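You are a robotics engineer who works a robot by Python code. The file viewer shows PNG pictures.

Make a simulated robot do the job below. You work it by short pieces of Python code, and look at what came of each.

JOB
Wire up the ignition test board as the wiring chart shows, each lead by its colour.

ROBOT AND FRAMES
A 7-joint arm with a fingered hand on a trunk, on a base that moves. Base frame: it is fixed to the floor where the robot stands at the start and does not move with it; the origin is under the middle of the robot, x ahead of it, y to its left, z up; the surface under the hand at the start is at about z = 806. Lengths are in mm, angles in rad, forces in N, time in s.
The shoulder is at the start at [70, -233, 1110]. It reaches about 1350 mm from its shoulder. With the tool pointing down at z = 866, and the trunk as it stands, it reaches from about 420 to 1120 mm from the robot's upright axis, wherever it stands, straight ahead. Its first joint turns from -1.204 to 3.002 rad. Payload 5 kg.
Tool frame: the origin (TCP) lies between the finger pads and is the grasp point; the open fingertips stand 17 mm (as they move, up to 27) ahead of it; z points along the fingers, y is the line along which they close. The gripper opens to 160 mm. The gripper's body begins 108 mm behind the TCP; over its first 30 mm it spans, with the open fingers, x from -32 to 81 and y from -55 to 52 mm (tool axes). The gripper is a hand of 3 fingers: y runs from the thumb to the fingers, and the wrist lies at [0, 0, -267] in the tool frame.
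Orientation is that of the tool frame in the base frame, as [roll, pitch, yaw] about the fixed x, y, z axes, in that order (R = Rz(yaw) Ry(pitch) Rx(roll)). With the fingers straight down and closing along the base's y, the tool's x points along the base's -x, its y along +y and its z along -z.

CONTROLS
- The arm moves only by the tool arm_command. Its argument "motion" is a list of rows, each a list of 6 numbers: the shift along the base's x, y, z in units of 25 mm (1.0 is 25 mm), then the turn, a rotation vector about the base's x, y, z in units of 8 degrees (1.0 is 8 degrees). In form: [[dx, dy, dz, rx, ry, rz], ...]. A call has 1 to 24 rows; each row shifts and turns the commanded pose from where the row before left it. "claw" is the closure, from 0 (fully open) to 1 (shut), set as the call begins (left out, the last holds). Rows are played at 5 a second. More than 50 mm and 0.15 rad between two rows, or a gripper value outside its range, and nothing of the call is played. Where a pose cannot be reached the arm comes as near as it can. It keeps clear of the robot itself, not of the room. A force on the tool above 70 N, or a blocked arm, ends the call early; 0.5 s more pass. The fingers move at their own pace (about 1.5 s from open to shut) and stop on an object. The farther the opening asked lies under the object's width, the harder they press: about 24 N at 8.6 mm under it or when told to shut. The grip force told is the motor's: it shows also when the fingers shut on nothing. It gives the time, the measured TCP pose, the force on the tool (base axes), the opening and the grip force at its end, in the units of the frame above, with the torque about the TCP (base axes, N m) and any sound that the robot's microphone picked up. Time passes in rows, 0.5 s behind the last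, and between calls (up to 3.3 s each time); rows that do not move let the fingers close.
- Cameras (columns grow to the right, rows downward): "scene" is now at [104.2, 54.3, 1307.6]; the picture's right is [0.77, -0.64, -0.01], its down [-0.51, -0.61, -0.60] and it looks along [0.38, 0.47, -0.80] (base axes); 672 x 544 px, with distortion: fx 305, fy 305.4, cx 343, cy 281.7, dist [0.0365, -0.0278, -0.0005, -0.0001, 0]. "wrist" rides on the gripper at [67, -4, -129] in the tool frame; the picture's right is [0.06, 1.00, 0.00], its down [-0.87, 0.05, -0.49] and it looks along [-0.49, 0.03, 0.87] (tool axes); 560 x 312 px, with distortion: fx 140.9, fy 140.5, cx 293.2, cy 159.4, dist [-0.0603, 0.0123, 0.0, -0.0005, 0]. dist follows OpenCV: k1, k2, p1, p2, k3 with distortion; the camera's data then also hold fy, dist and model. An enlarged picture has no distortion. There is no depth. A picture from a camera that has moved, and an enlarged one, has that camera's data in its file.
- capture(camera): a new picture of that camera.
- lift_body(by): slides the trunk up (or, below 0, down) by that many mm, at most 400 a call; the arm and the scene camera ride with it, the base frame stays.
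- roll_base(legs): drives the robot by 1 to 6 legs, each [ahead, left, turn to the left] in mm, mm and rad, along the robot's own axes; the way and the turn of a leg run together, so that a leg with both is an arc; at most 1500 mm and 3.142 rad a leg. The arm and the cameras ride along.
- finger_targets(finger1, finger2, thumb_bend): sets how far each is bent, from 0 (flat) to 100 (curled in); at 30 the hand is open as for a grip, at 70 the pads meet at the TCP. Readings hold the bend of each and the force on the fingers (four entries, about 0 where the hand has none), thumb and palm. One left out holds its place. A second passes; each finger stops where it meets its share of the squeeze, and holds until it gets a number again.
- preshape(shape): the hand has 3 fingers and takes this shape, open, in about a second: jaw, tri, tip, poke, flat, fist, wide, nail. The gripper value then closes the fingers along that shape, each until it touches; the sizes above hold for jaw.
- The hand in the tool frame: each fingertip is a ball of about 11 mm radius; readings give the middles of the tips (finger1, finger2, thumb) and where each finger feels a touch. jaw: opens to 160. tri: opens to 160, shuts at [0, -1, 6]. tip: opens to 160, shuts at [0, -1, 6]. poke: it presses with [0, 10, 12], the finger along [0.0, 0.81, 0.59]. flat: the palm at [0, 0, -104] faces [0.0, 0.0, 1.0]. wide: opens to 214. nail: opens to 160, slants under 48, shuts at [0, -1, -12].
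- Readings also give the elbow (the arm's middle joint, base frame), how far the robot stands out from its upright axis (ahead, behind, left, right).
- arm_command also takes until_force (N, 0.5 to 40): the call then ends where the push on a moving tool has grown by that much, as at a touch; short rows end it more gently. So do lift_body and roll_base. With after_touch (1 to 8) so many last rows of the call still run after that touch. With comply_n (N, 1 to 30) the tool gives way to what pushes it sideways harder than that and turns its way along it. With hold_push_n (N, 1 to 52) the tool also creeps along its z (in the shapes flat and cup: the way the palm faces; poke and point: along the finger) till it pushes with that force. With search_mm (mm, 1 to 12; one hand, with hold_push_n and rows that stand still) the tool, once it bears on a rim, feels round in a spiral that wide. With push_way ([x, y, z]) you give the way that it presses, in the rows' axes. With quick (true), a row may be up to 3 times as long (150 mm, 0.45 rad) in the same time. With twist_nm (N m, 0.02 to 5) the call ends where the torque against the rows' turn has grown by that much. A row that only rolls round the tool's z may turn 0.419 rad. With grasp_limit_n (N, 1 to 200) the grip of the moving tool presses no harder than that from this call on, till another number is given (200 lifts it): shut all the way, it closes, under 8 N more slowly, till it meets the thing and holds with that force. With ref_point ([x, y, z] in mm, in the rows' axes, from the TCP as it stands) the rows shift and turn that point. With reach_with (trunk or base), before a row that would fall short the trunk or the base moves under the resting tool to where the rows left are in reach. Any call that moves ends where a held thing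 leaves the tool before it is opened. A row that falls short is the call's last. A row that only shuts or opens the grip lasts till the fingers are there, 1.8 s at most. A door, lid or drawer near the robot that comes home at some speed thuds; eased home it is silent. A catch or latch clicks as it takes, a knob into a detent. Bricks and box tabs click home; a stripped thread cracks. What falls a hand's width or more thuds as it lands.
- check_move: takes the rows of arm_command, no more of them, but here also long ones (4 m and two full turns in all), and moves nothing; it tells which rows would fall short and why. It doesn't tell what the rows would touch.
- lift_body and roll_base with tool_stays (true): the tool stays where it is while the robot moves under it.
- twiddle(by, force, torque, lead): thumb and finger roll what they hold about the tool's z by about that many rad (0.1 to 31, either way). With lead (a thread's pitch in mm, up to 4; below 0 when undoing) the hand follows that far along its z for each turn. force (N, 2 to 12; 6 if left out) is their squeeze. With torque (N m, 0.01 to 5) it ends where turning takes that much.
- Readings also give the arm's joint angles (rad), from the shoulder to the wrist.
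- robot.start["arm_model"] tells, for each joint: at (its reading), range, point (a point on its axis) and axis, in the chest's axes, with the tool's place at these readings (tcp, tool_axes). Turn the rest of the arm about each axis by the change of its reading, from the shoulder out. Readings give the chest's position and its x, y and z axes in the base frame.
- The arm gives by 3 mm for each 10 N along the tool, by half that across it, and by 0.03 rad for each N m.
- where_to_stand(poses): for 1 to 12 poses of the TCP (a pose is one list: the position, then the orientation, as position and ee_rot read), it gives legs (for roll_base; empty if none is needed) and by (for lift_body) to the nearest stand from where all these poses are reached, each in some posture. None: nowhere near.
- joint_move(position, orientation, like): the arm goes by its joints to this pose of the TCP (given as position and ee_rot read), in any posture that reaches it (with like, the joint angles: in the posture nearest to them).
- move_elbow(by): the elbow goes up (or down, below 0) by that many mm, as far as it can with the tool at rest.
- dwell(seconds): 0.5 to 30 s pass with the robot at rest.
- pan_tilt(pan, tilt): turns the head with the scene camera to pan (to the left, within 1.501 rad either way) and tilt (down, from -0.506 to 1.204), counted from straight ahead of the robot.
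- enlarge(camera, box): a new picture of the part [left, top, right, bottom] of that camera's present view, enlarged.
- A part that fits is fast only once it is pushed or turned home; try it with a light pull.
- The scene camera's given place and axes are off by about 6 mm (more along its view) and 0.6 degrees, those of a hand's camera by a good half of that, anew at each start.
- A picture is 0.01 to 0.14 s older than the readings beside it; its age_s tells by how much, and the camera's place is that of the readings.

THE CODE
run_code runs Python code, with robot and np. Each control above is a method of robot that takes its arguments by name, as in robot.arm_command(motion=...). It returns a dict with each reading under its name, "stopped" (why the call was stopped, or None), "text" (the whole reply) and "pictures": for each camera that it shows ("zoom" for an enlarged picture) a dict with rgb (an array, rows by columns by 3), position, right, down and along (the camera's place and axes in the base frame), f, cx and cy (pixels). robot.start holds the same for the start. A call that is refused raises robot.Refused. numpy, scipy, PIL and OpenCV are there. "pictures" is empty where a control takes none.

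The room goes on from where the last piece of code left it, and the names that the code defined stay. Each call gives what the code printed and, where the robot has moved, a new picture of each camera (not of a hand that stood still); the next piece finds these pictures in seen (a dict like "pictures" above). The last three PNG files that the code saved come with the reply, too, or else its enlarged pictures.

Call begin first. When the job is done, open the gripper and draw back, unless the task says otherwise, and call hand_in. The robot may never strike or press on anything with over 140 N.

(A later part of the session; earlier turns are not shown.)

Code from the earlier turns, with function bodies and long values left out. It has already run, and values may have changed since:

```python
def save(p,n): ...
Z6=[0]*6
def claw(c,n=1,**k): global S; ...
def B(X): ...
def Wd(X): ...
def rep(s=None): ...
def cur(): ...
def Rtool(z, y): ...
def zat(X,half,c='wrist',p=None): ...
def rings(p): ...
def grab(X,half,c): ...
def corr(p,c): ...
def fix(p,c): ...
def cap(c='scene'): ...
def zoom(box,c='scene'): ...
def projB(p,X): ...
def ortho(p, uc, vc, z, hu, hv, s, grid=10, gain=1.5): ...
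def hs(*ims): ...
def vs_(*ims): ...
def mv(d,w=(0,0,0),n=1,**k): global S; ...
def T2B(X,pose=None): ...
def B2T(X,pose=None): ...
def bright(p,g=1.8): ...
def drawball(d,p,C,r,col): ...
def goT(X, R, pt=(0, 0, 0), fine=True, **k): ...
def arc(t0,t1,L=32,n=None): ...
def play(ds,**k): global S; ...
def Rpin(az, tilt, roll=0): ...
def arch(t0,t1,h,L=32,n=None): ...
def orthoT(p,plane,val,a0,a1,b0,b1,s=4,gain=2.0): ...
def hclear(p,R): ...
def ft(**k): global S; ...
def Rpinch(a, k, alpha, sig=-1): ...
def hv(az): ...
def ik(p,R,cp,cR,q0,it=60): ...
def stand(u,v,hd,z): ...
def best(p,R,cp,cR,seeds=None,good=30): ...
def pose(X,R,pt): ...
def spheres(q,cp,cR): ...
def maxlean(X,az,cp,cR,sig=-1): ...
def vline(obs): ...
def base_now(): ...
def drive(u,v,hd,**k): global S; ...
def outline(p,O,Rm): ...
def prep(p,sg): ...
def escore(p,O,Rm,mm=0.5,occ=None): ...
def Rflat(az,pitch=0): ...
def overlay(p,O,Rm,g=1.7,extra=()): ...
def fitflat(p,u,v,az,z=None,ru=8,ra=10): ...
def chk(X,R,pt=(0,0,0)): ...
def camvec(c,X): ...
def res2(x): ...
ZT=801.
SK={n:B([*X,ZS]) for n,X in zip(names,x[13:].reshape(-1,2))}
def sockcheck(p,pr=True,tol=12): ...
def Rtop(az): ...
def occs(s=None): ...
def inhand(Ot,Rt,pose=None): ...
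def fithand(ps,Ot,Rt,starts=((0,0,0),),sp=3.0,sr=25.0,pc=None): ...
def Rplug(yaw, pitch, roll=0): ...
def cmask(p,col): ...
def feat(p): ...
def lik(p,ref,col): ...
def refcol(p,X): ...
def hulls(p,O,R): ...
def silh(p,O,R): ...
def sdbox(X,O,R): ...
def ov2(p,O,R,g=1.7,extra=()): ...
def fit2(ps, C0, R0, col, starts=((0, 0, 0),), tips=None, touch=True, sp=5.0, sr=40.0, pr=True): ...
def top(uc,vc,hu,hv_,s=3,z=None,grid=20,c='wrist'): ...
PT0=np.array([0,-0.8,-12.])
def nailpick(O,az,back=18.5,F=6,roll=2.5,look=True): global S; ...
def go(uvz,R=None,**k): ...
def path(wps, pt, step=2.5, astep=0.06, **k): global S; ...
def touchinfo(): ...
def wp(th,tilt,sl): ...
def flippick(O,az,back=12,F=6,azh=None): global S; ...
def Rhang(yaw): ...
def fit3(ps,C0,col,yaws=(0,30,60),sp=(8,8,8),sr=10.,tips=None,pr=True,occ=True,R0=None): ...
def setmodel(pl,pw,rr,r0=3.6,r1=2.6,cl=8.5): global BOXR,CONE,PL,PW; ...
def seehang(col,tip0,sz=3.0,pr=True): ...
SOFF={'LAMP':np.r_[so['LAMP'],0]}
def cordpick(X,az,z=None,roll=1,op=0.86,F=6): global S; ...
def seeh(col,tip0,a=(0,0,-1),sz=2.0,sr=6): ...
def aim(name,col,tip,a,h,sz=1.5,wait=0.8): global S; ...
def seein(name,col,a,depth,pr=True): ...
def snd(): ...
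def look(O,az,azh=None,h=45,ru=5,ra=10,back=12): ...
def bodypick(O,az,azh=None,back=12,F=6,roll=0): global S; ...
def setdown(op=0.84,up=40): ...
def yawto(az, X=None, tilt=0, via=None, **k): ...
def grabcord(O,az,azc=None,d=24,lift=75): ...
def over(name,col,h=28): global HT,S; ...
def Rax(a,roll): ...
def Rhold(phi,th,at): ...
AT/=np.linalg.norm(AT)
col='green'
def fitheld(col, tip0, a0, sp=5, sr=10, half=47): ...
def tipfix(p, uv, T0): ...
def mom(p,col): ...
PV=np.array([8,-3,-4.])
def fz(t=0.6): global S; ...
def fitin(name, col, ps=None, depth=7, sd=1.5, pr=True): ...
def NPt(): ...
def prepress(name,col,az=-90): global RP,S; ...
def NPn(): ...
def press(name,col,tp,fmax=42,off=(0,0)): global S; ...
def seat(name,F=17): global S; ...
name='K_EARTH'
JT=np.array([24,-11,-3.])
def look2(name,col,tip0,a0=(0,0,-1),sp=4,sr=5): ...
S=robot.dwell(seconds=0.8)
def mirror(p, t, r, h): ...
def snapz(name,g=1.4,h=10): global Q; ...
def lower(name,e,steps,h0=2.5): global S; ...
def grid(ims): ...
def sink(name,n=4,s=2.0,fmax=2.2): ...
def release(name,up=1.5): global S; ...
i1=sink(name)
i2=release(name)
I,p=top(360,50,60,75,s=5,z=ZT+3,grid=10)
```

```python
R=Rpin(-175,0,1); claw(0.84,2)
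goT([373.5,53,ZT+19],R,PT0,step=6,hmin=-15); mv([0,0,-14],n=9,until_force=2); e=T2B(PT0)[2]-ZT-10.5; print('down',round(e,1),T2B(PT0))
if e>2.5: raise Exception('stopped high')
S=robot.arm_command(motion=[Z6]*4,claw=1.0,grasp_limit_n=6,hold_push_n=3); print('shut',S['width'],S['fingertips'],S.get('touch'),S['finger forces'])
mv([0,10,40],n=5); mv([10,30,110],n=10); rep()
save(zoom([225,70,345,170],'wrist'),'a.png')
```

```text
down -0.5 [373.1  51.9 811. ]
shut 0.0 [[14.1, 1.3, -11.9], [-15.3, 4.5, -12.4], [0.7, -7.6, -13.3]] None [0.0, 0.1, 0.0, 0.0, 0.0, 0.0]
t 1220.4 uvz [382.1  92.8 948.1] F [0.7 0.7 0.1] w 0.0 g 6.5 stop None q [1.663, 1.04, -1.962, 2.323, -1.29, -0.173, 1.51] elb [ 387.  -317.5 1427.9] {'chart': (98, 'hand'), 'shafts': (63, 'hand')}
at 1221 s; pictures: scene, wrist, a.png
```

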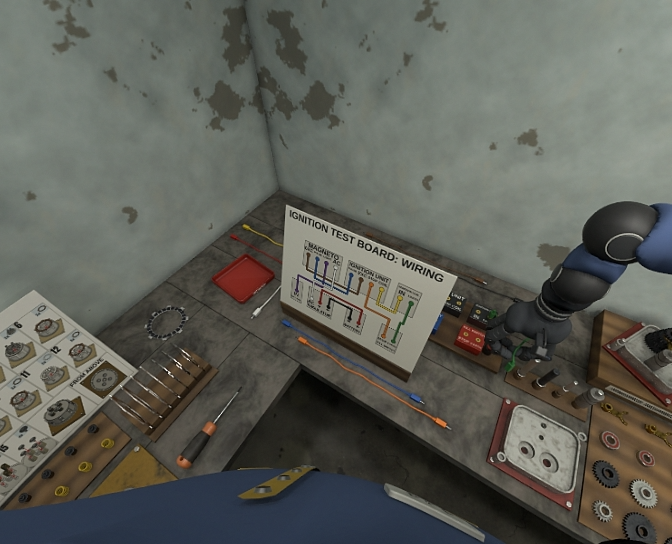

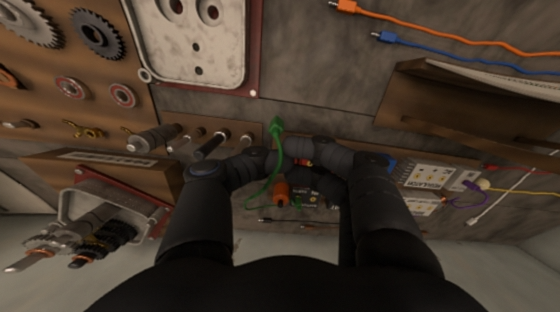

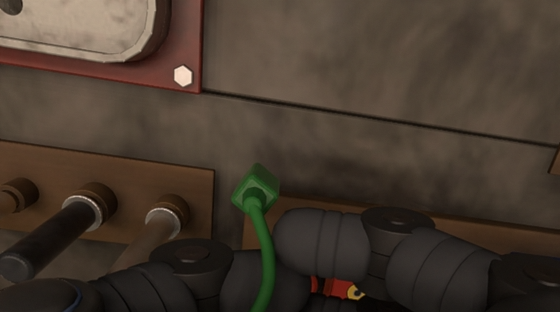

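```python
R=Rpin(-178,0,1)
goT([335,125,900],R,PT0,step=10,fine=False); goT([338,125,868],R,PT0,step=6,fine=False); goT([362,125,822],R,PT0,step=5,fine=False)
mv([0,0,-12],n=8,until_force=2); claw(0.85,3); claw(0.6,4); mv([0,0,50],n=6); rep()
I,p=top(345,120,65,75,s=5,z=ZT+4,grid=10); I.save('a.png')
```

```text
t 1239.7 uvz [362.9 127.2 849. ] F [-0.4  0.3  0.9] w 63.7 g 0.0 stop None q [1.44, 0.935, -1.96, 2.232, -1.199, -0.367, 1.555] elb [ 417.5 -272.9 1357.9] {'chart': (72, 'hand'), 'top': (76, 'hand'), 'shafts': (40, 'hand')}
at 1240 s; pictures: scene, wrist, a.png
```

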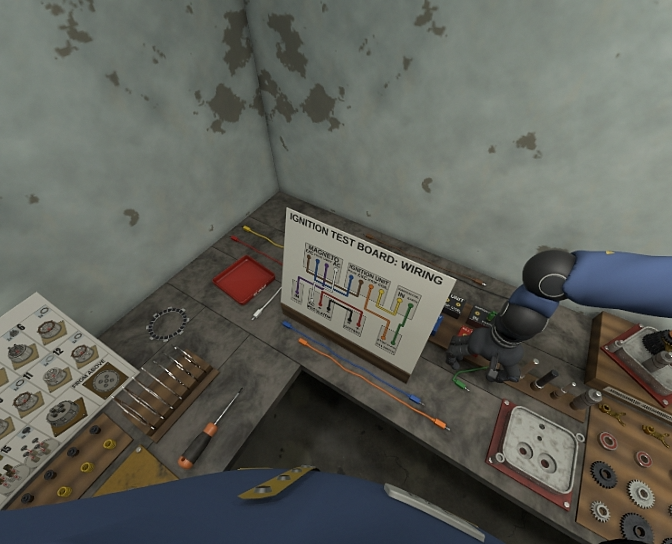

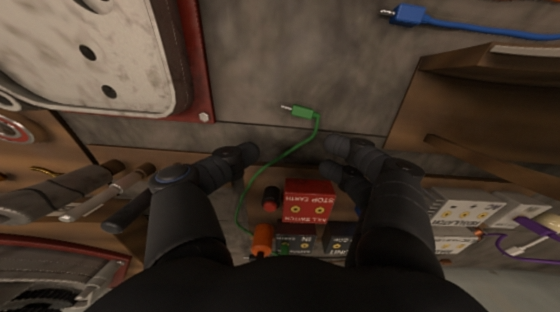

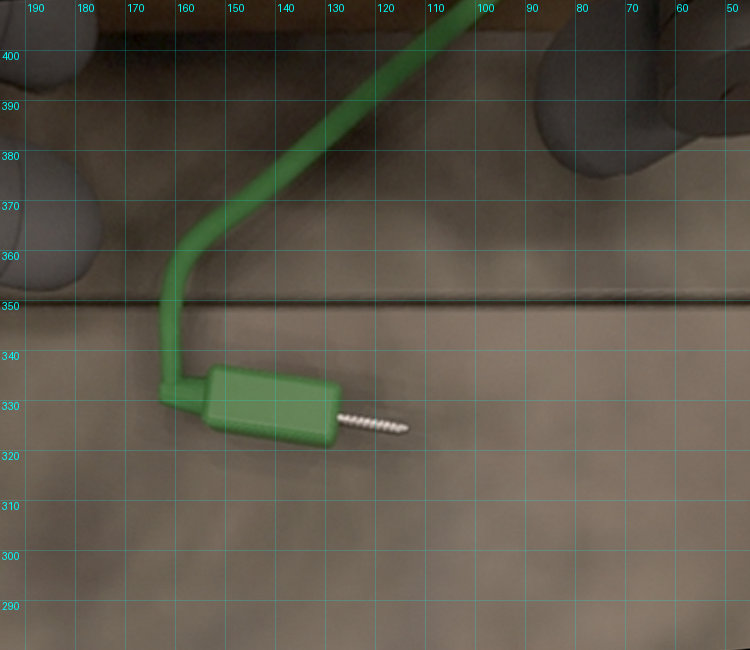

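```python
claw(0.84,2)
O,az=look(np.array([326,128,ZT+6.]),-98,-98)
bodypick(O,az)
goT([290,112,830],Rpin(-182,0),PT0,step=8,astep=0.1); setdown()
O,az=look(np.array([278,112,ZT+6.]),-182,-182,ru=8,back=30)
I,p=top(320,112,60,50,s=4,z=ZT+3,grid=10); hs(IMP,I).save('a.png')
```

```text
plug [324.7 126.7 807. ] -96.9 48
down [-0.3 -0.4 -2.3] True
shut 8.2 [2.3, 5.8, 0.0, 0.0, 5.7, 0.0]
up 7.2 None
plug [277.3 110.4 807. ] -171.2 63
at 1263 s; pictures: scene, wrist, a.png
```

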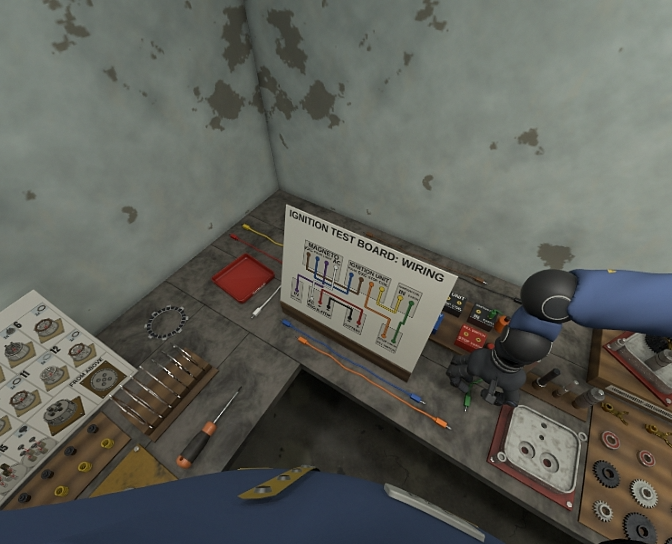

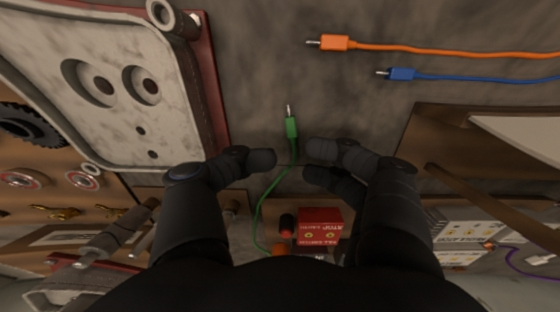

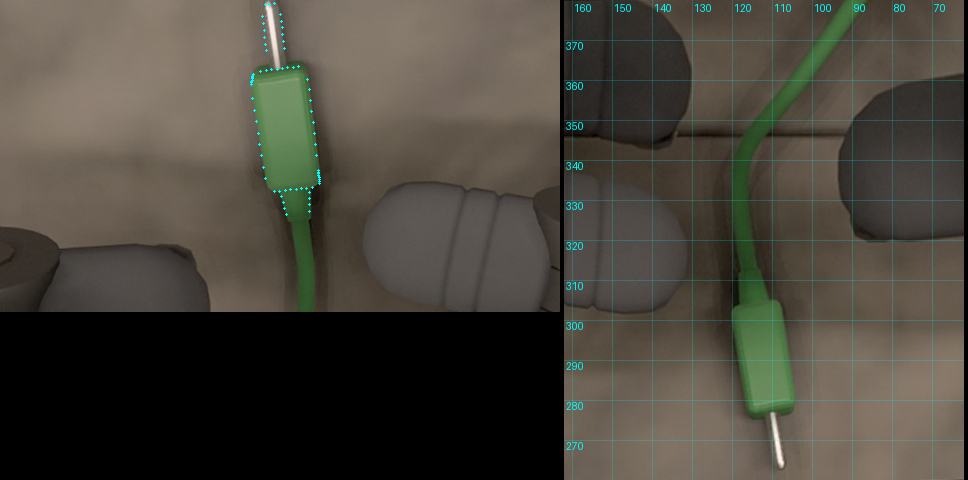

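```python
cordpick([335,116.5],-184,ZT); mv([15,0,60],n=8); mv([40,0,70],n=6)
i0=bright(zoom([235,85,335,175],'wrist'),1.4)
RH=Rhold(-150,55,AT)
goT([440,125,980],Rhold(-150,40,AT),JT,step=12,astep=0.08,fine=False)
goT(SK[name]+[0,0,46+22],RH,JT,step=10,astep=0.08); S=robot.dwell(seconds=1.5); rep()
grid([i0,bright(zat(SK[name]+[0,0,32],70,'wrist'),1.4)])
```

```text
down -1.0
shut 0.0 [[15.0, 6.2, -10.9], [-14.7, 4.3, -10.8], [-0.1, -11.0, -13.1]] [[15.1, 5.9, -0.5], None, [-0.1, -11.3, -0.7]] [1.3, 0.0, 0.1, 0.1, 1.4, 0.1]
t 1281.4 uvz [464.  151.2 936.4] F [0.  0.1 0.6] w 0.0 g 6.1 stop None q [1.04, 1.264, -1.946, 2.403, 0.515, -0.944, 0.014] elb [ 271.6 -423.  1287.8] {'chart': (105, 'hand'), 'shafts': (39, 'hand')}
at 1281 s; pictures: scene, wrist, a.png
```

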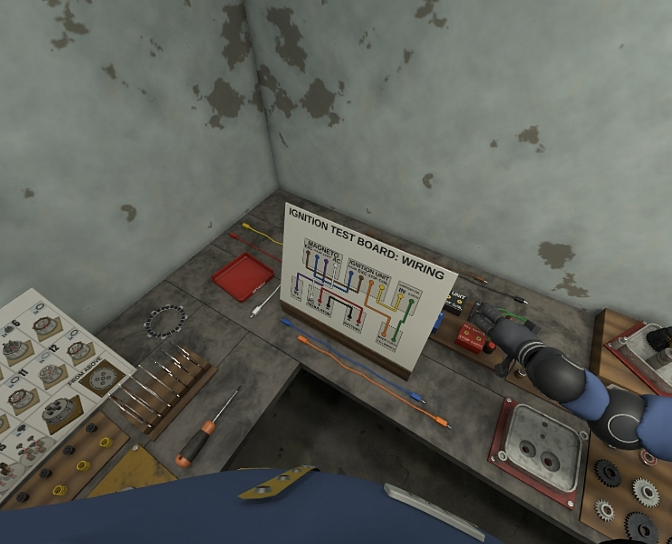

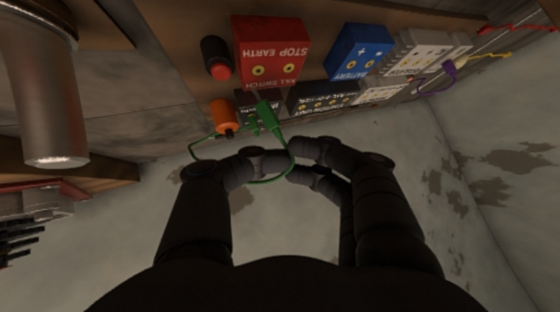

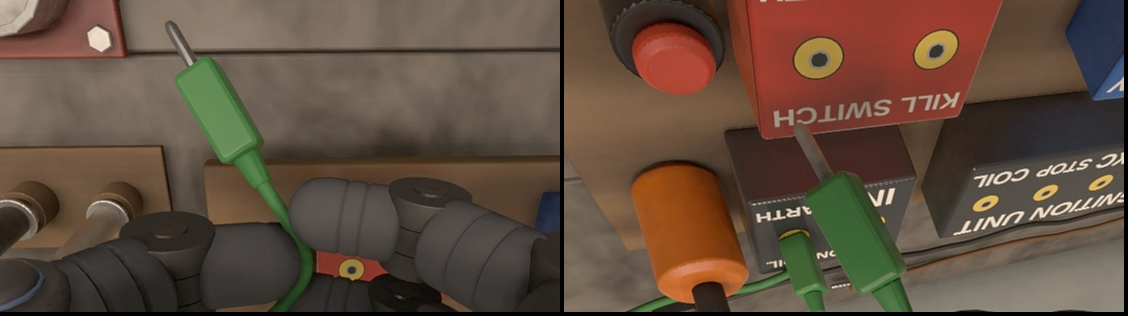

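```python
p=zat(SK[name]+[0,0,32],70,'wrist'); TIP=tipfix(p,(236,127),np.array([60,-37,-2.])); print(TIP)
A2=(TIP-PV)/np.linalg.norm(TIP-PV); RH=Rhold(-150,63,A2); print(B(RH@A2),hclear(Wd(SK[name]+[-20,-12,-8])-RH@TIP,RH))
goT(SK[name]+[0,0,25],RH,TIP,step=6,astep=0.05,fine=False); goT(SK[name]+[0,0,6],RH,TIP,step=5); S=robot.dwell(seconds=0.8); rep()
snapz(name).save('a.png')
```

```text
[ 58.9 -33.8  -1.2]
[-0.4 -0.2 -0.9] (26, 'shafts', 3)
t 1284.6 uvz [476.7 155.4 913.9] F [-0.2 -0.3  0.2] w 0.0 g 6.0 stop None q [0.909, 1.19, -1.96, 2.323, 0.873, -0.808, -0.176] elb [ 278.6 -403.  1249.3] {'chart': (113, 'hand'), 'top': (89, 'hand'), 'shafts': (36, 'hand')}
at 1285 s; pictures: scene, wrist, a.png
```

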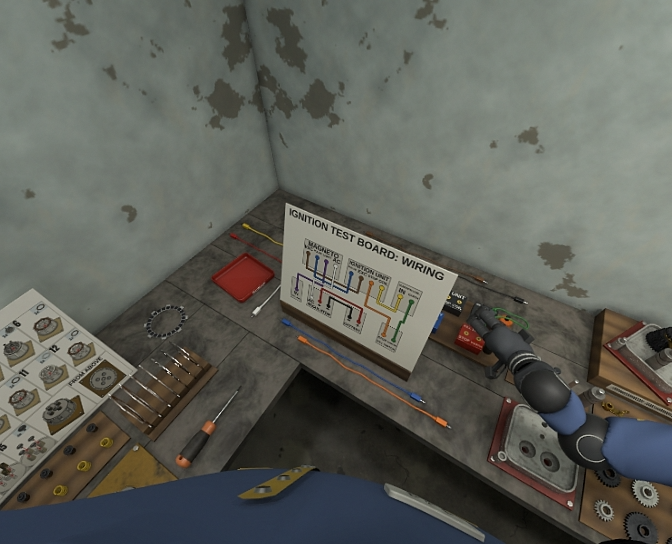

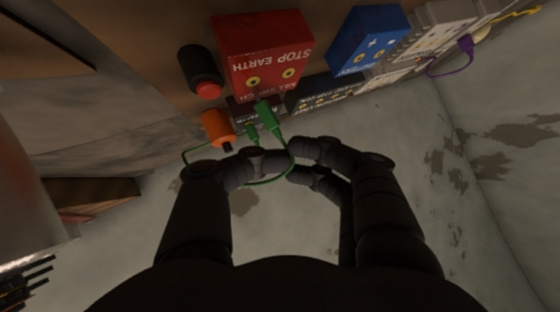

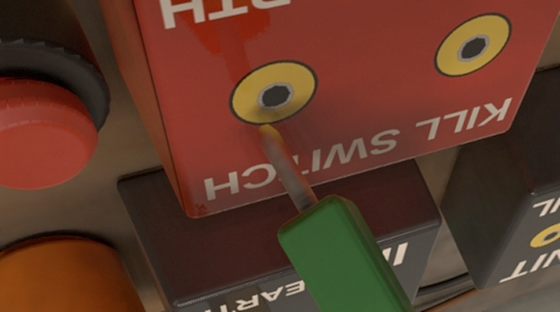

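```python
e=mirror(Q,(267,128),(244,87),(276,96)); lower(name,e,[2,1.5,1.5],h0=2)
```

```text
tip-hole [ 1.5 -3.3  3.6] tool [ 59.8 -35.1   1.2]
[20.2 13.9 57.5] [ 0.  -0.1 -0.2]
[19.5 14.6 55.5] [-0.2  0.1 -0.3]
[20.3 15.7 54.2] [0.4 0.4 1.7]
at 1291 s; pictures: scene, wrist, a.png
```

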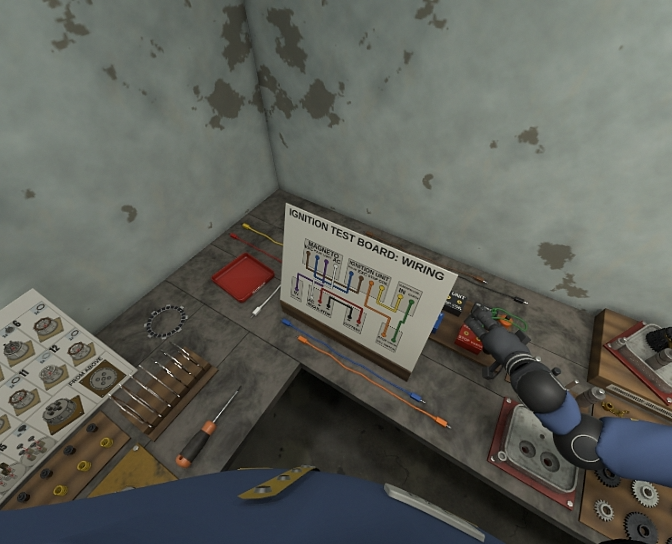

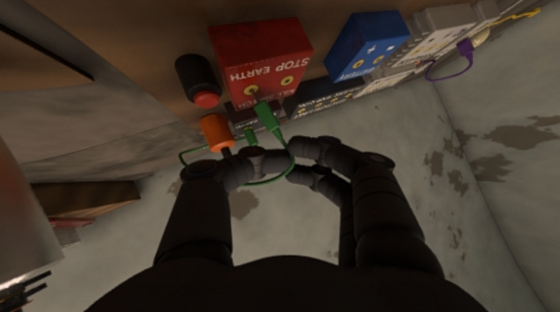

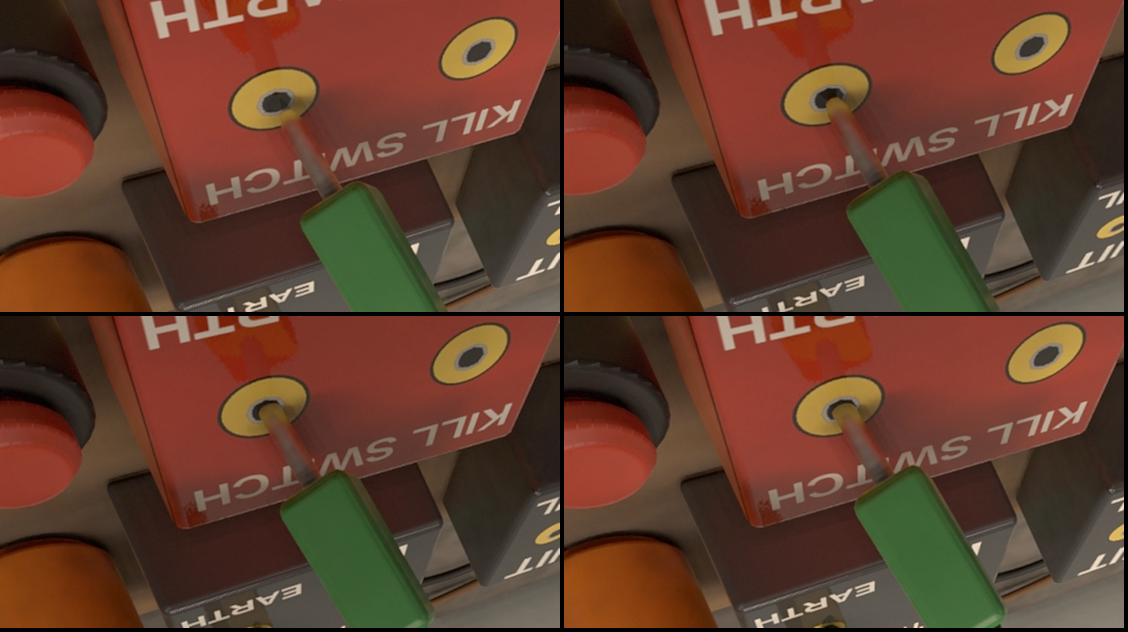

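```python
def steer(name,dep=5.5,end=2.5):
    c=SK[name]+SOFF.get(name,0); r0=T2B(PV)-c; Lp=np.linalg.norm(r0); n0=np.linalg.norm(r0[:2]); ims=[]; ex=0
    for t,f in ((0.28,0.1),(0.55,0.3),(0.8,0.62),(1,1)):
        h=r0[:2]*(1+t*(end/n0-1)); tg=c+np.r_[h,np.sqrt((Lp-dep*f)**2-h@h)+ex]
        mv(tg-T2B(PV),n=4); F=fz(); print(T2B(PV)-c,F)
        if F[2]>2.8: ex+=0.8
        if t>0.7: ims.append(snapz(name,h=16))
    return ims
grid(steer(name))
```

```text
[16.8 11.  57.2] [ 0.1  0.3 -0.4]
[ 9.2  7.9 56.7] [-0.4  0.3  0.2]
[ 6.5  3.3 56. ] [ 0.2 -0.2  0.5]
[ 2.7  3.2 54.7] [ 0.2 -0.3  0. ]
at 1298 s; pictures: scene, wrist, a.png
```

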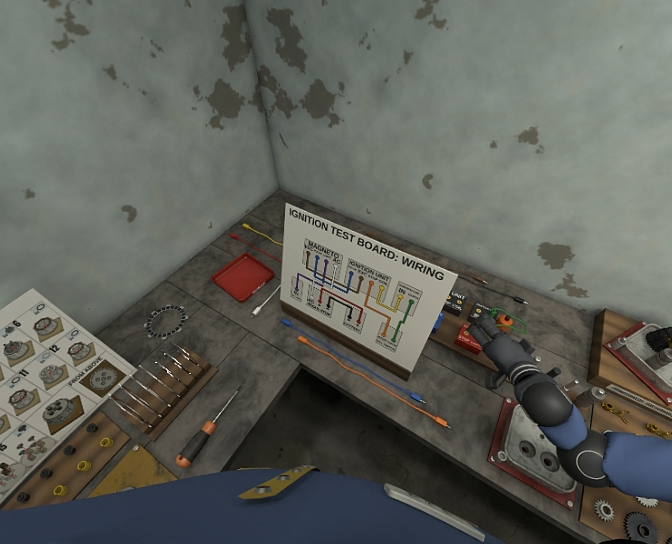

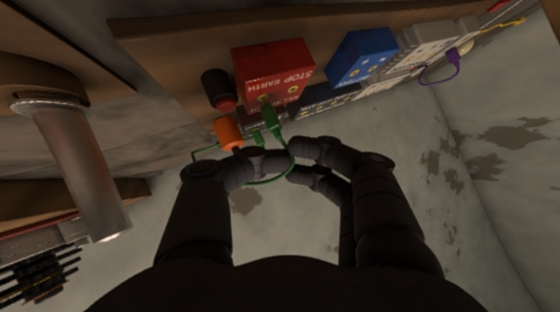

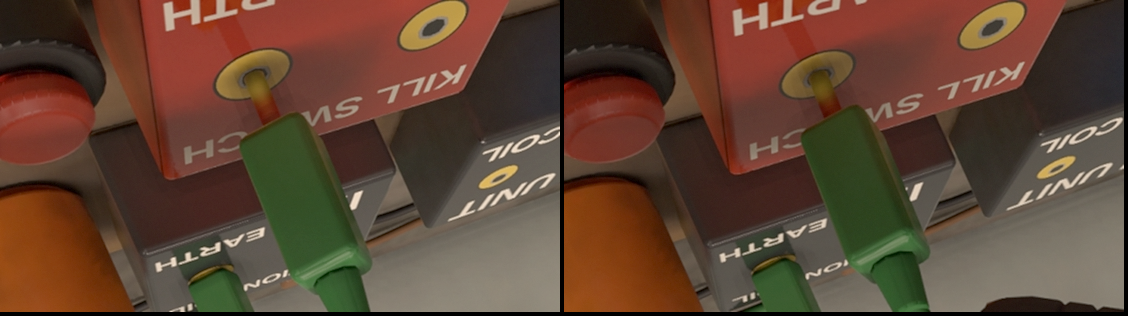

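```python
mv([0,0,-1],n=2); print(fz())
WB=[150,60,400,200]; ims=[bright(zoom(WB,'wrist'),1.5)]
for cl in (0.96,0.9,0.8):
    claw(cl,3); print(S['width']); ims.append(bright(zoom(WB,'wrist'),1.5))
grid(ims)
```

```text
[-0.1  0.2  0.2]
6.6
15.5
30.6
at 1303 s; pictures: scene, wrist, a.png
```

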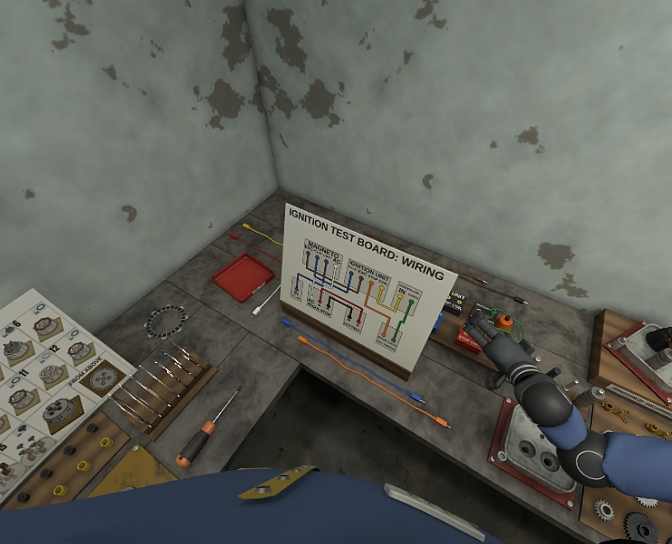

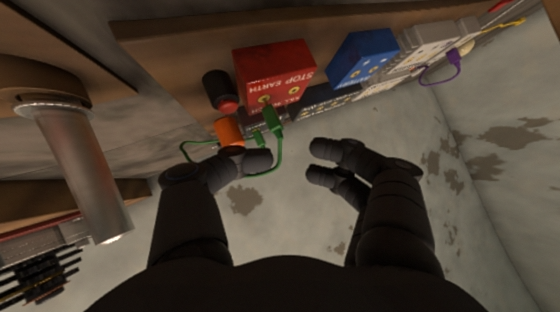

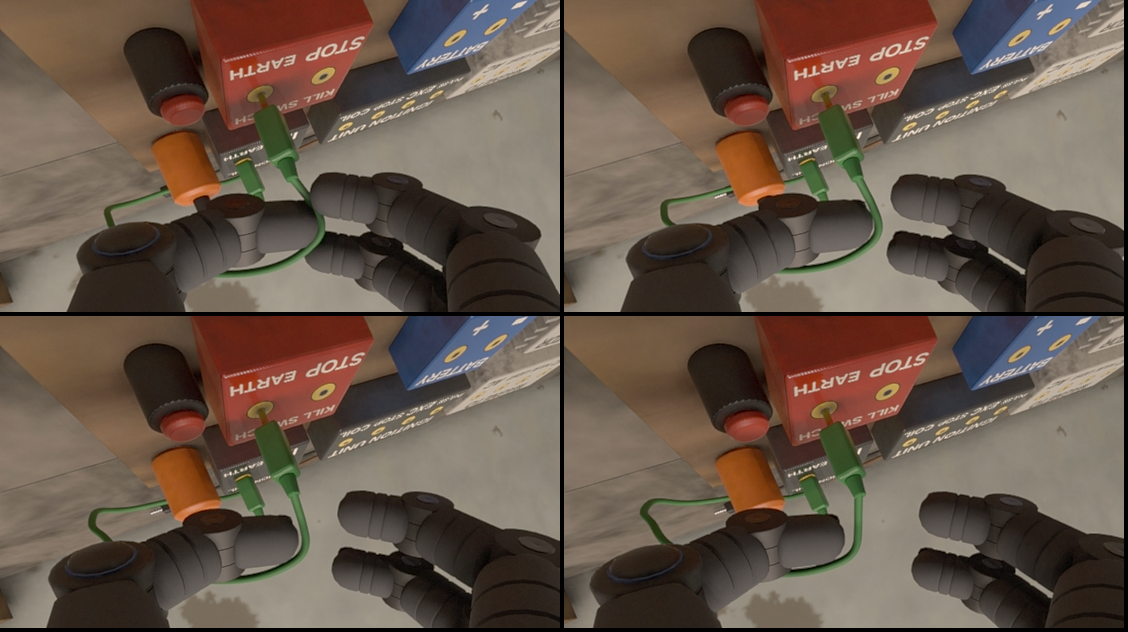

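```python
TT=np.array(S['fingertips'][2],float); X0=T2B(TT); print(X0-SK[name]); ims=[]
for th in (38,12):
    goT(X0+[0,0,-2],Rhold(-150,th,A2),TT,step=8,astep=0.05,fine=False); ims.append(bright(zoom([170,80,420,220],'wrist'),1.5))
ims.append(bright(zat(SK[name]+[20,0,30],50,'scene'),1.2).resize((385,312)))
grid(ims); rep()
```

```text
[  3.3 -25.9  53.3]
t 1308.2 uvz [453.6 145.7 887.8] F [ 0.2 -0.2  0.3] w 30.5 g 0.1 stop None q [1.473, 0.986, -1.883, 2.197, -1.164, -0.452, 1.508] elb [ 404.  -294.2 1372.8] {'chart': (83, 'hand'), 'top': (111, 'hand'), 'shafts': (41, 'hand')}
at 1308 s; pictures: scene, wrist, a.png
```

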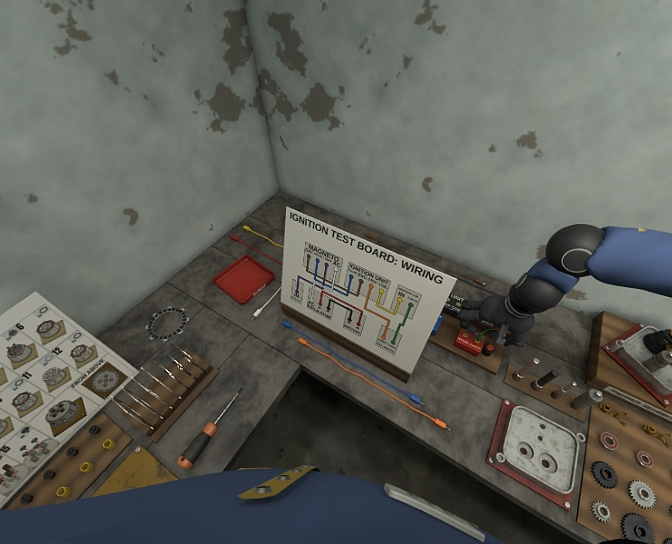

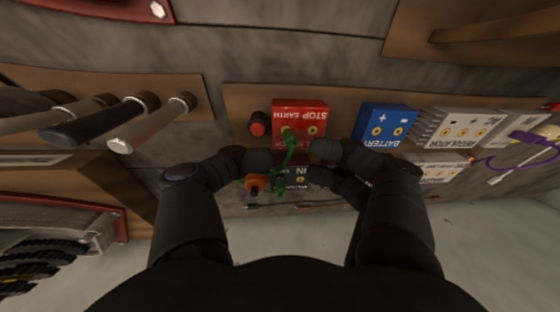

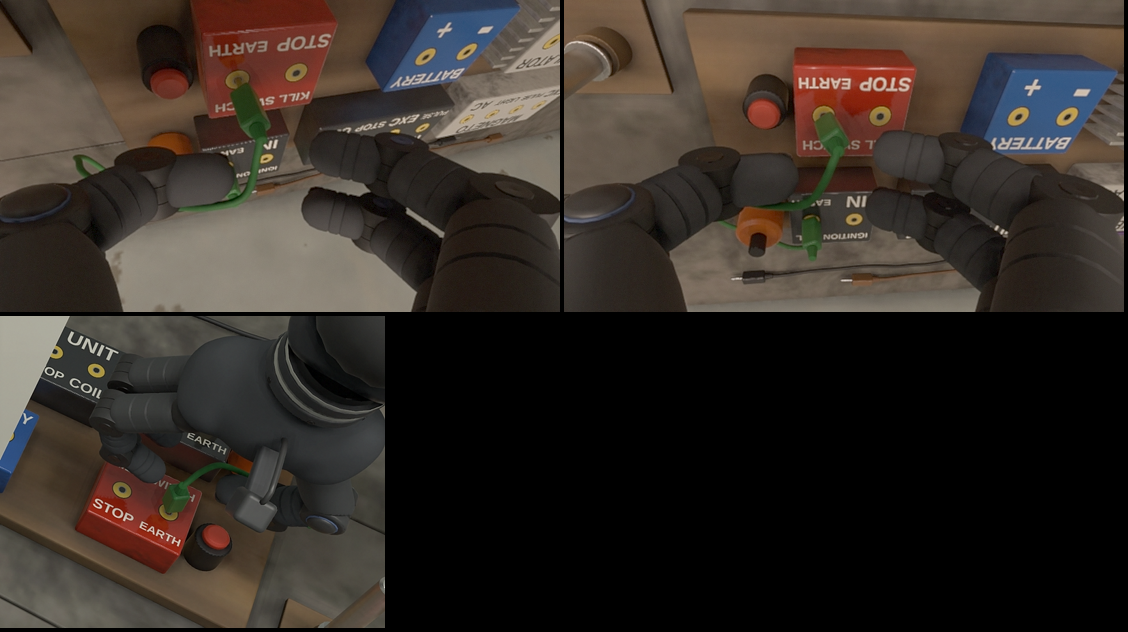

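```python
mv([-6,-4,6],n=3); mv([0,0,30],n=5)
def prepress(name,col,az=-90,high=False):
    global S,RP
    RP=Rpin(az,0); claw(0.86,2)
    if high: goT(SK[name]+[0,0,115],RP,NPt(),step=14,astep=0.1,fine=False)
    goT(SK[name]+[0,0,80],RP,NPt(),step=10,astep=0.08); S=robot.dwell(seconds=0.5)
    p=zat(SK[name]+[0,0,10],70,'wrist'); so=sockcheck(p,False,5)
    SOFF[name]=np.r_[np.mean(list(so.values()),0),0] if so else np.zeros(3)
    print('soff',SOFF[name],list(so)); p,O,R,tp=fitin(name,col); globals()['IMP']=ov2(p,O,R,1.5,[tp]); return tp
tp=prepress(name,col,-180); i1=IMP
if np.linalg.norm((tp-SK[name])[:2])<9:
    if press(name,col,tp,fmax=28): seat(name)
grid([i1,IMP])
```

```text
soff [0.1 1.5 0. ] ['K_STOP', 'K_EARTH']
in: score -155 depth 9.3 xy [-0.  -0.1] top [-10.1   2.9  35.1]
at 1315 s; pictures: scene, wrist, a.png
```

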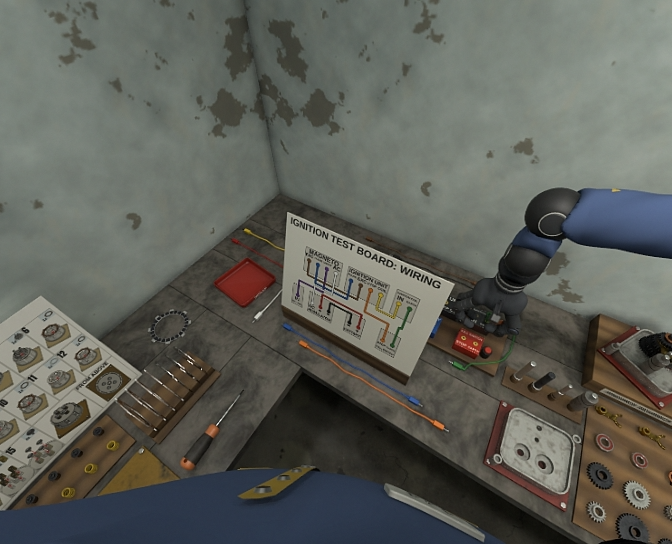

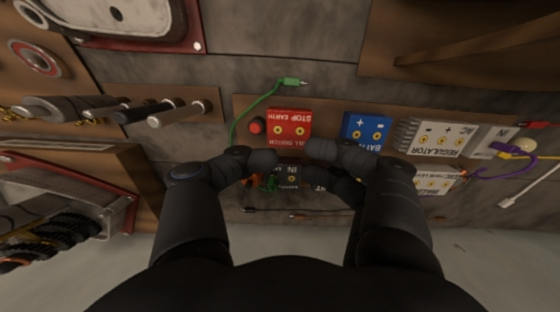

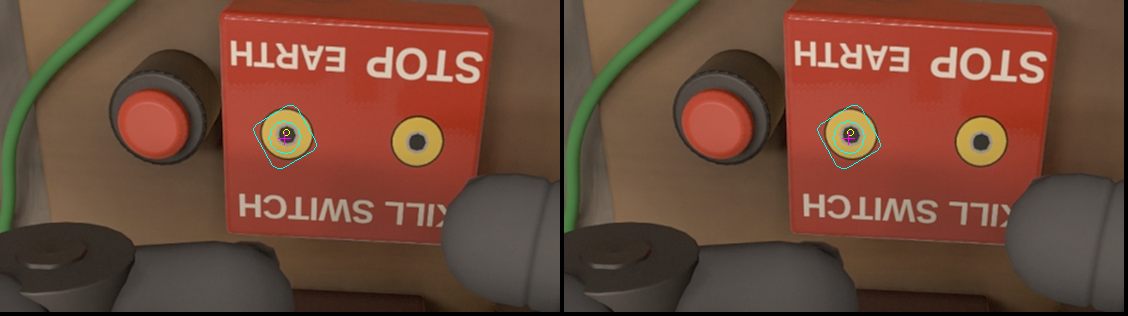

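```python
goT([405,150,900],Rpin(-180,0),PT0,step=12)
I,p=top(400,115,65,85,s=4,z=ZT+6,grid=10); I.save('a.png'); rep()
```

```text
t 1316.4 uvz [404.8 150.7 888.6] F [-0.4 -0.   0.6] w 22.1 g 0.1 stop None q [1.499, 0.887, -1.934, 2.164, -1.246, -0.272, 1.588] elb [ 432.9 -243.8 1393.3] {'chart': (55, 'hand'), 'top': (118, 'hand'), 'shafts': (52, 'hand')}
at 1316 s; pictures: scene, wrist, a.png
```

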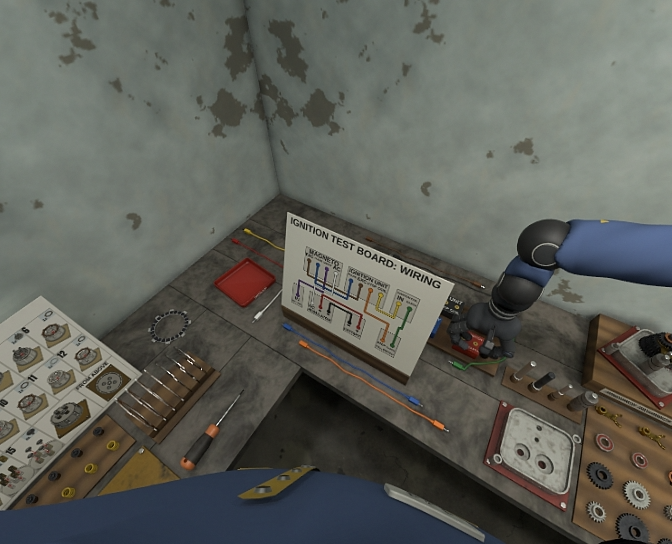

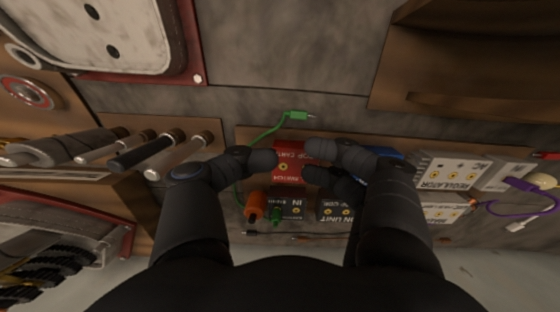

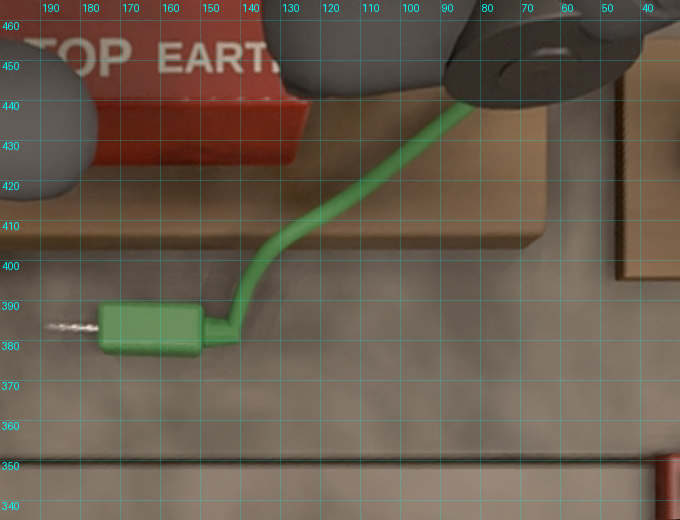

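```python
claw(0.92,2); R=Rpin(-180,12); NP=NPt()
goT([382,161,840],R,NP,step=10); goT([382,161,821],R,NP,step=6); mv([0,0,-10],n=8,until_force=3); print(T2B(NP),B(S['force']),S['stopped'])
mv([0,0,-1]); print(fz()); mv([-55,-12,0],n=14); print(fz()); mv([0,0,50],n=5)
I,p=top(350,135,70,75,s=4,z=ZT+6,grid=10); I.save('a.png')
```

```text
[380.4 161.1 813. ] [-0.1 -0.2  2. ] None
[-0.4  0.4  4.1]
[ 0.4  0.2 -0.1]
at 1330 s; pictures: scene, wrist, a.png
```

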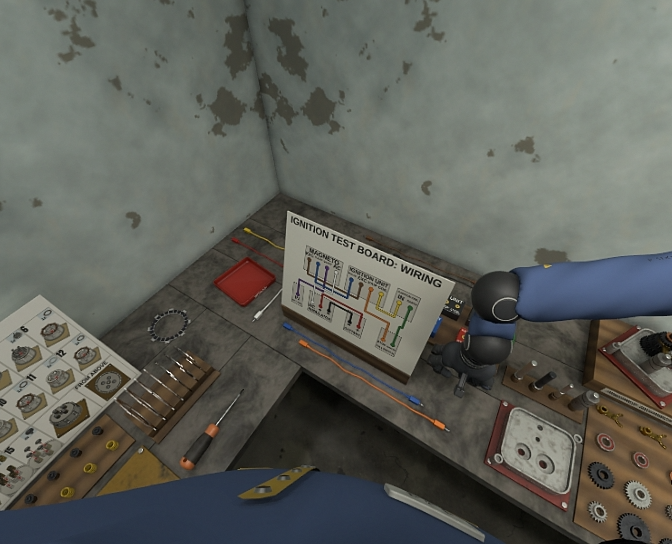

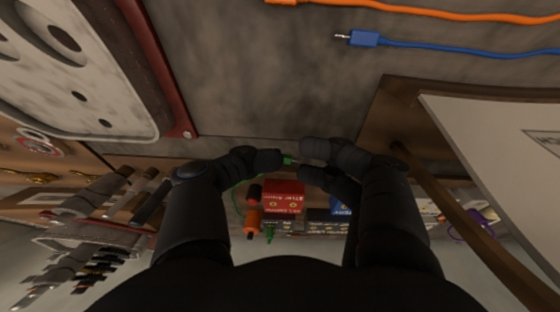

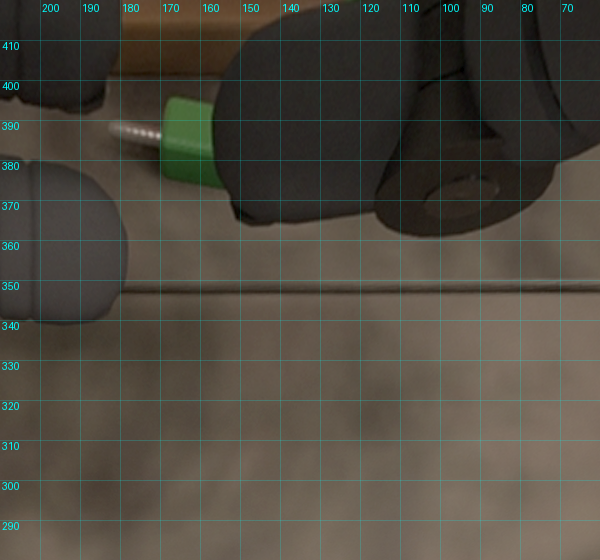

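```python
goT([380,130,930],Rpin(-180,0),PT0,step=14)
S=robot.preshape(shape='poke'); print(S['fingertips'],S['bend'])
save(zat([380,130,960],110,'scene'),'a.png')
```

```text
[[15.1, 23.2, -19.7], [-14.8, 23.4, -18.7], [-0.2, 31.5, -16.6]] [71.0, 70.0, 100.0]
at 1334 s; pictures: scene, wrist, a.png
```

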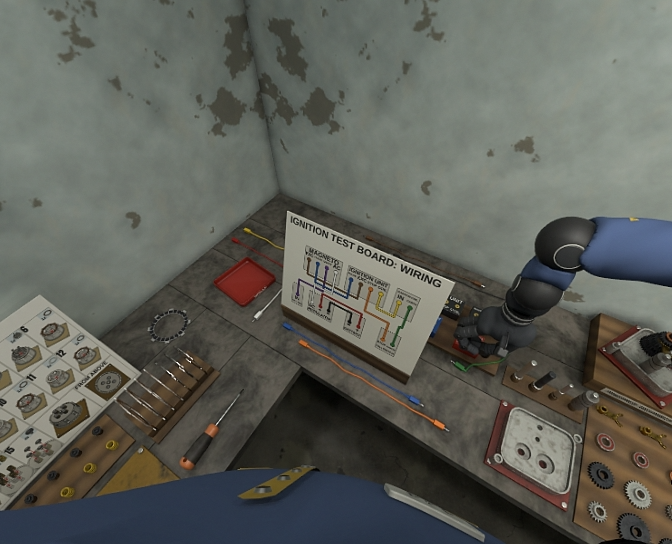

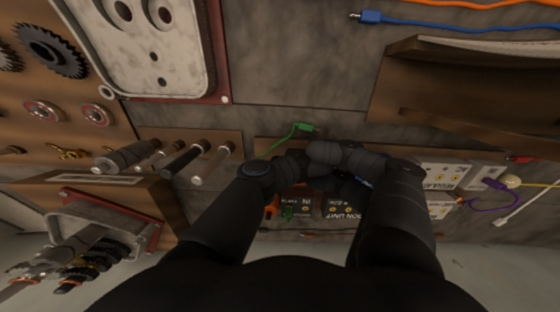

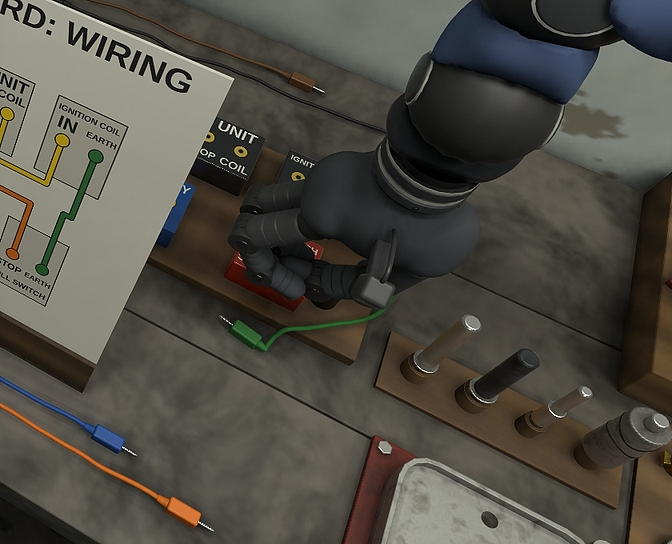

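```python
S=robot.dwell(seconds=1); print(S['fingertips'],S['bend'],S['finger forces'])
S=robot.preshape(shape='jaw'); S=robot.dwell(seconds=1); print(S['fingertips'],S['bend'])
S=robot.preshape(shape='poke'); S=robot.dwell(seconds=1.5); print(S['fingertips'],S['bend'],S['finger forces'])
save(zat([380,130,960],110,'scene'),'a.png')
```

```text
[[14.3, 23.7, -22.0], [-14.6, 23.4, -21.8], [-0.4, 30.5, -19.1]] [71.0, 71.0, 100.0] [0.1, 0.0, 0.0, 0.0, 0.1, 0.0]
[[14.7, 90.6, 6.6], [-15.8, 90.0, 5.9], [-0.3, -91.4, 5.0]] [30.0, 30.0, 30.0]
[[15.1, 25.3, -21.7], [-14.5, 24.5, -21.9], [0.6, 30.5, -19.2]] [71.0, 71.0, 100.0] [0.1, 0.0, 0.1, 0.0, 0.1, 0.0]
at 1340 s; pictures: scene, wrist, a.png
```

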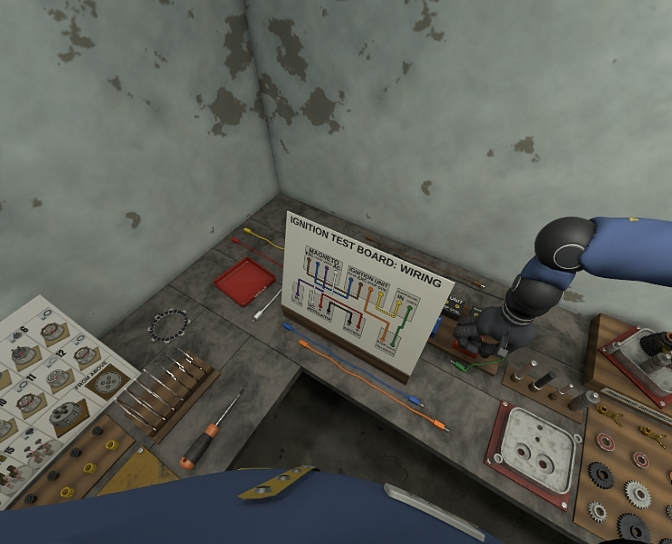

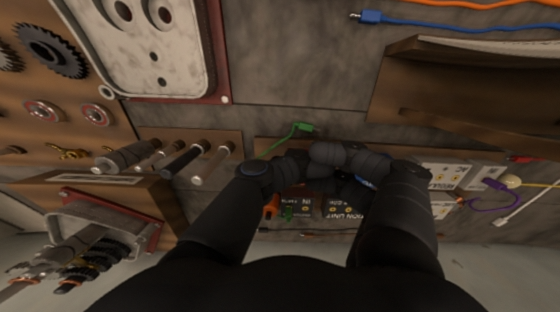

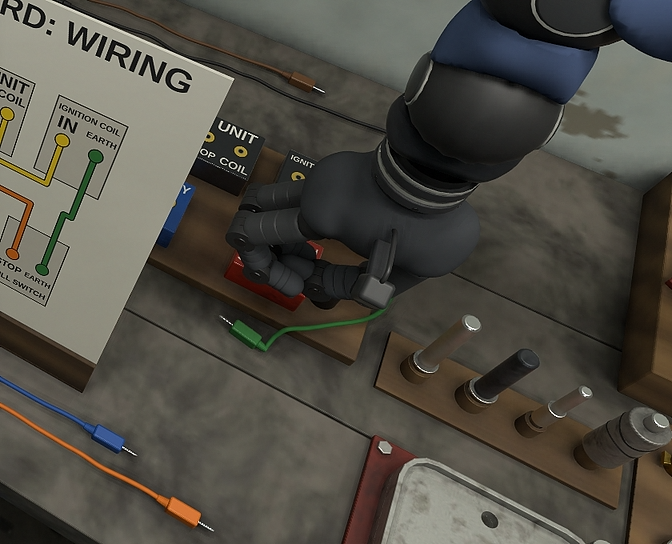

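```python
S=robot.preshape(shape='jaw'); S=robot.finger_targets(finger1=52,finger2=92,thumb_bend=30); S=robot.finger_targets(thumb_bend=85); S=robot.dwell(seconds=1); print(S['fingertips'],S['bend'],S['finger forces'])
save(zat([380,130,960],110,'scene'),'a.png')
```

```text
[[15.3, 60.5, 10.7], [-15.2, 31.2, 12.7], [-0.5, -40.2, 13.0]] [45.0, 58.0, 65.0] [0.0, 0.0, 0.1, 0.0, 0.0, 0.0]
at 1345 s; pictures: scene, wrist, a.png
```

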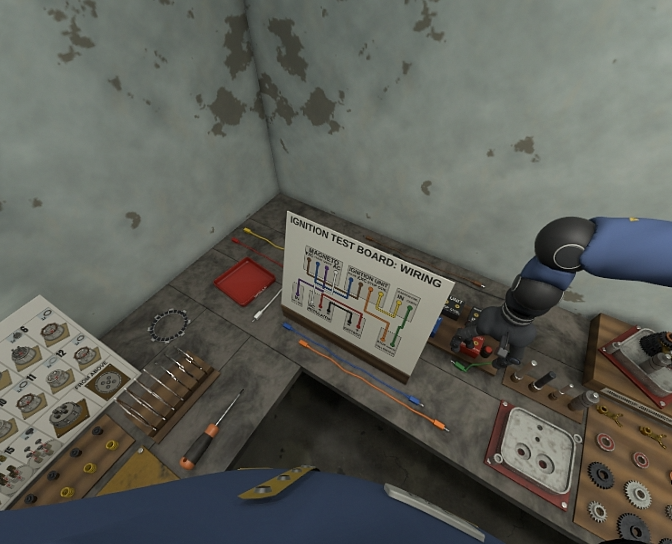

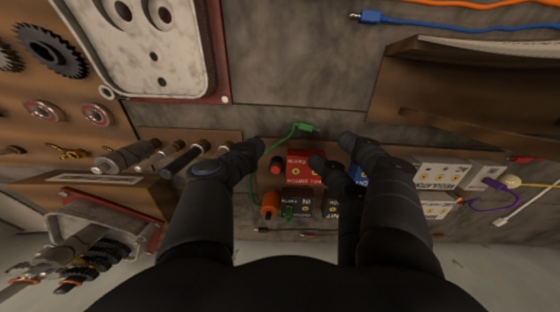

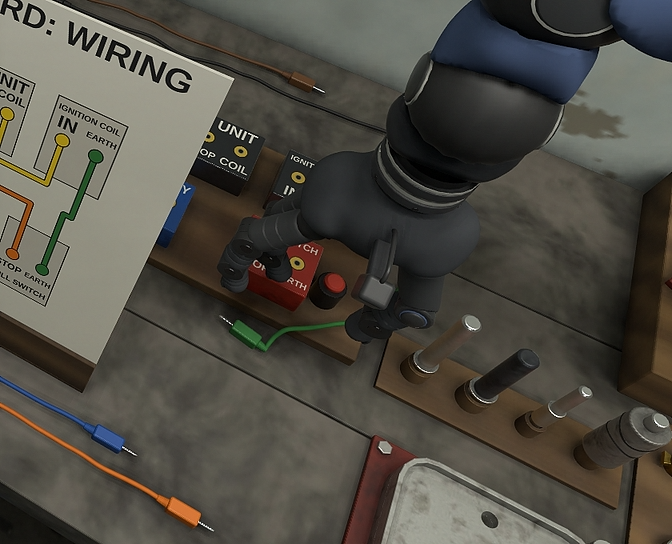

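```python
S=robot.preshape(shape='jaw'); claw(0.56,3); TT=np.array(S['fingertips'][2]); print(S['fingertips'])
yawto(-90,X=(430,130,960)); yawto(0,X=(410,140,940))
R=Rpin(0,0,16); print(B(R@np.array(S['fingertips']).T@np.eye(3)).T if 0 else [B(R@(np.array(t)-TT)) for t in S['fingertips']],hclear(Wd([392,186,813])-R@TT,R),hclear(Wd([355,165,813])-R@TT,R))
I,p=top(385,160,50,60,s=5,z=ZT+6,grid=10,c='scene'); I.save('a.png'); rep()
```

```text
[[14.6, 45.8, 7.4], [-15.2, 45.9, 7.3], [-0.6, -47.6, 5.1]]
[array([ 15.2, -90.4,  23.5]), array([-14.6, -90.5,  23.7]), array([ 0.7, -0.7,  0.5])] (13, 'chart', 0) (7, 'chart', 0)
t 1356.0 uvz [409.1 140.9 928.8] F [-0.3 -0.3  1.1] w 70.4 g 0.0 stop None q [1.644, 0.901, -2.032, 2.215, -1.218, -0.211, -1.524] elb [ 427.4 -253.7 1444. ] {'chart': (73, 'hand'), 'shafts': (65, 'hand')}
at 1356 s; pictures: scene, wrist, a.png
```

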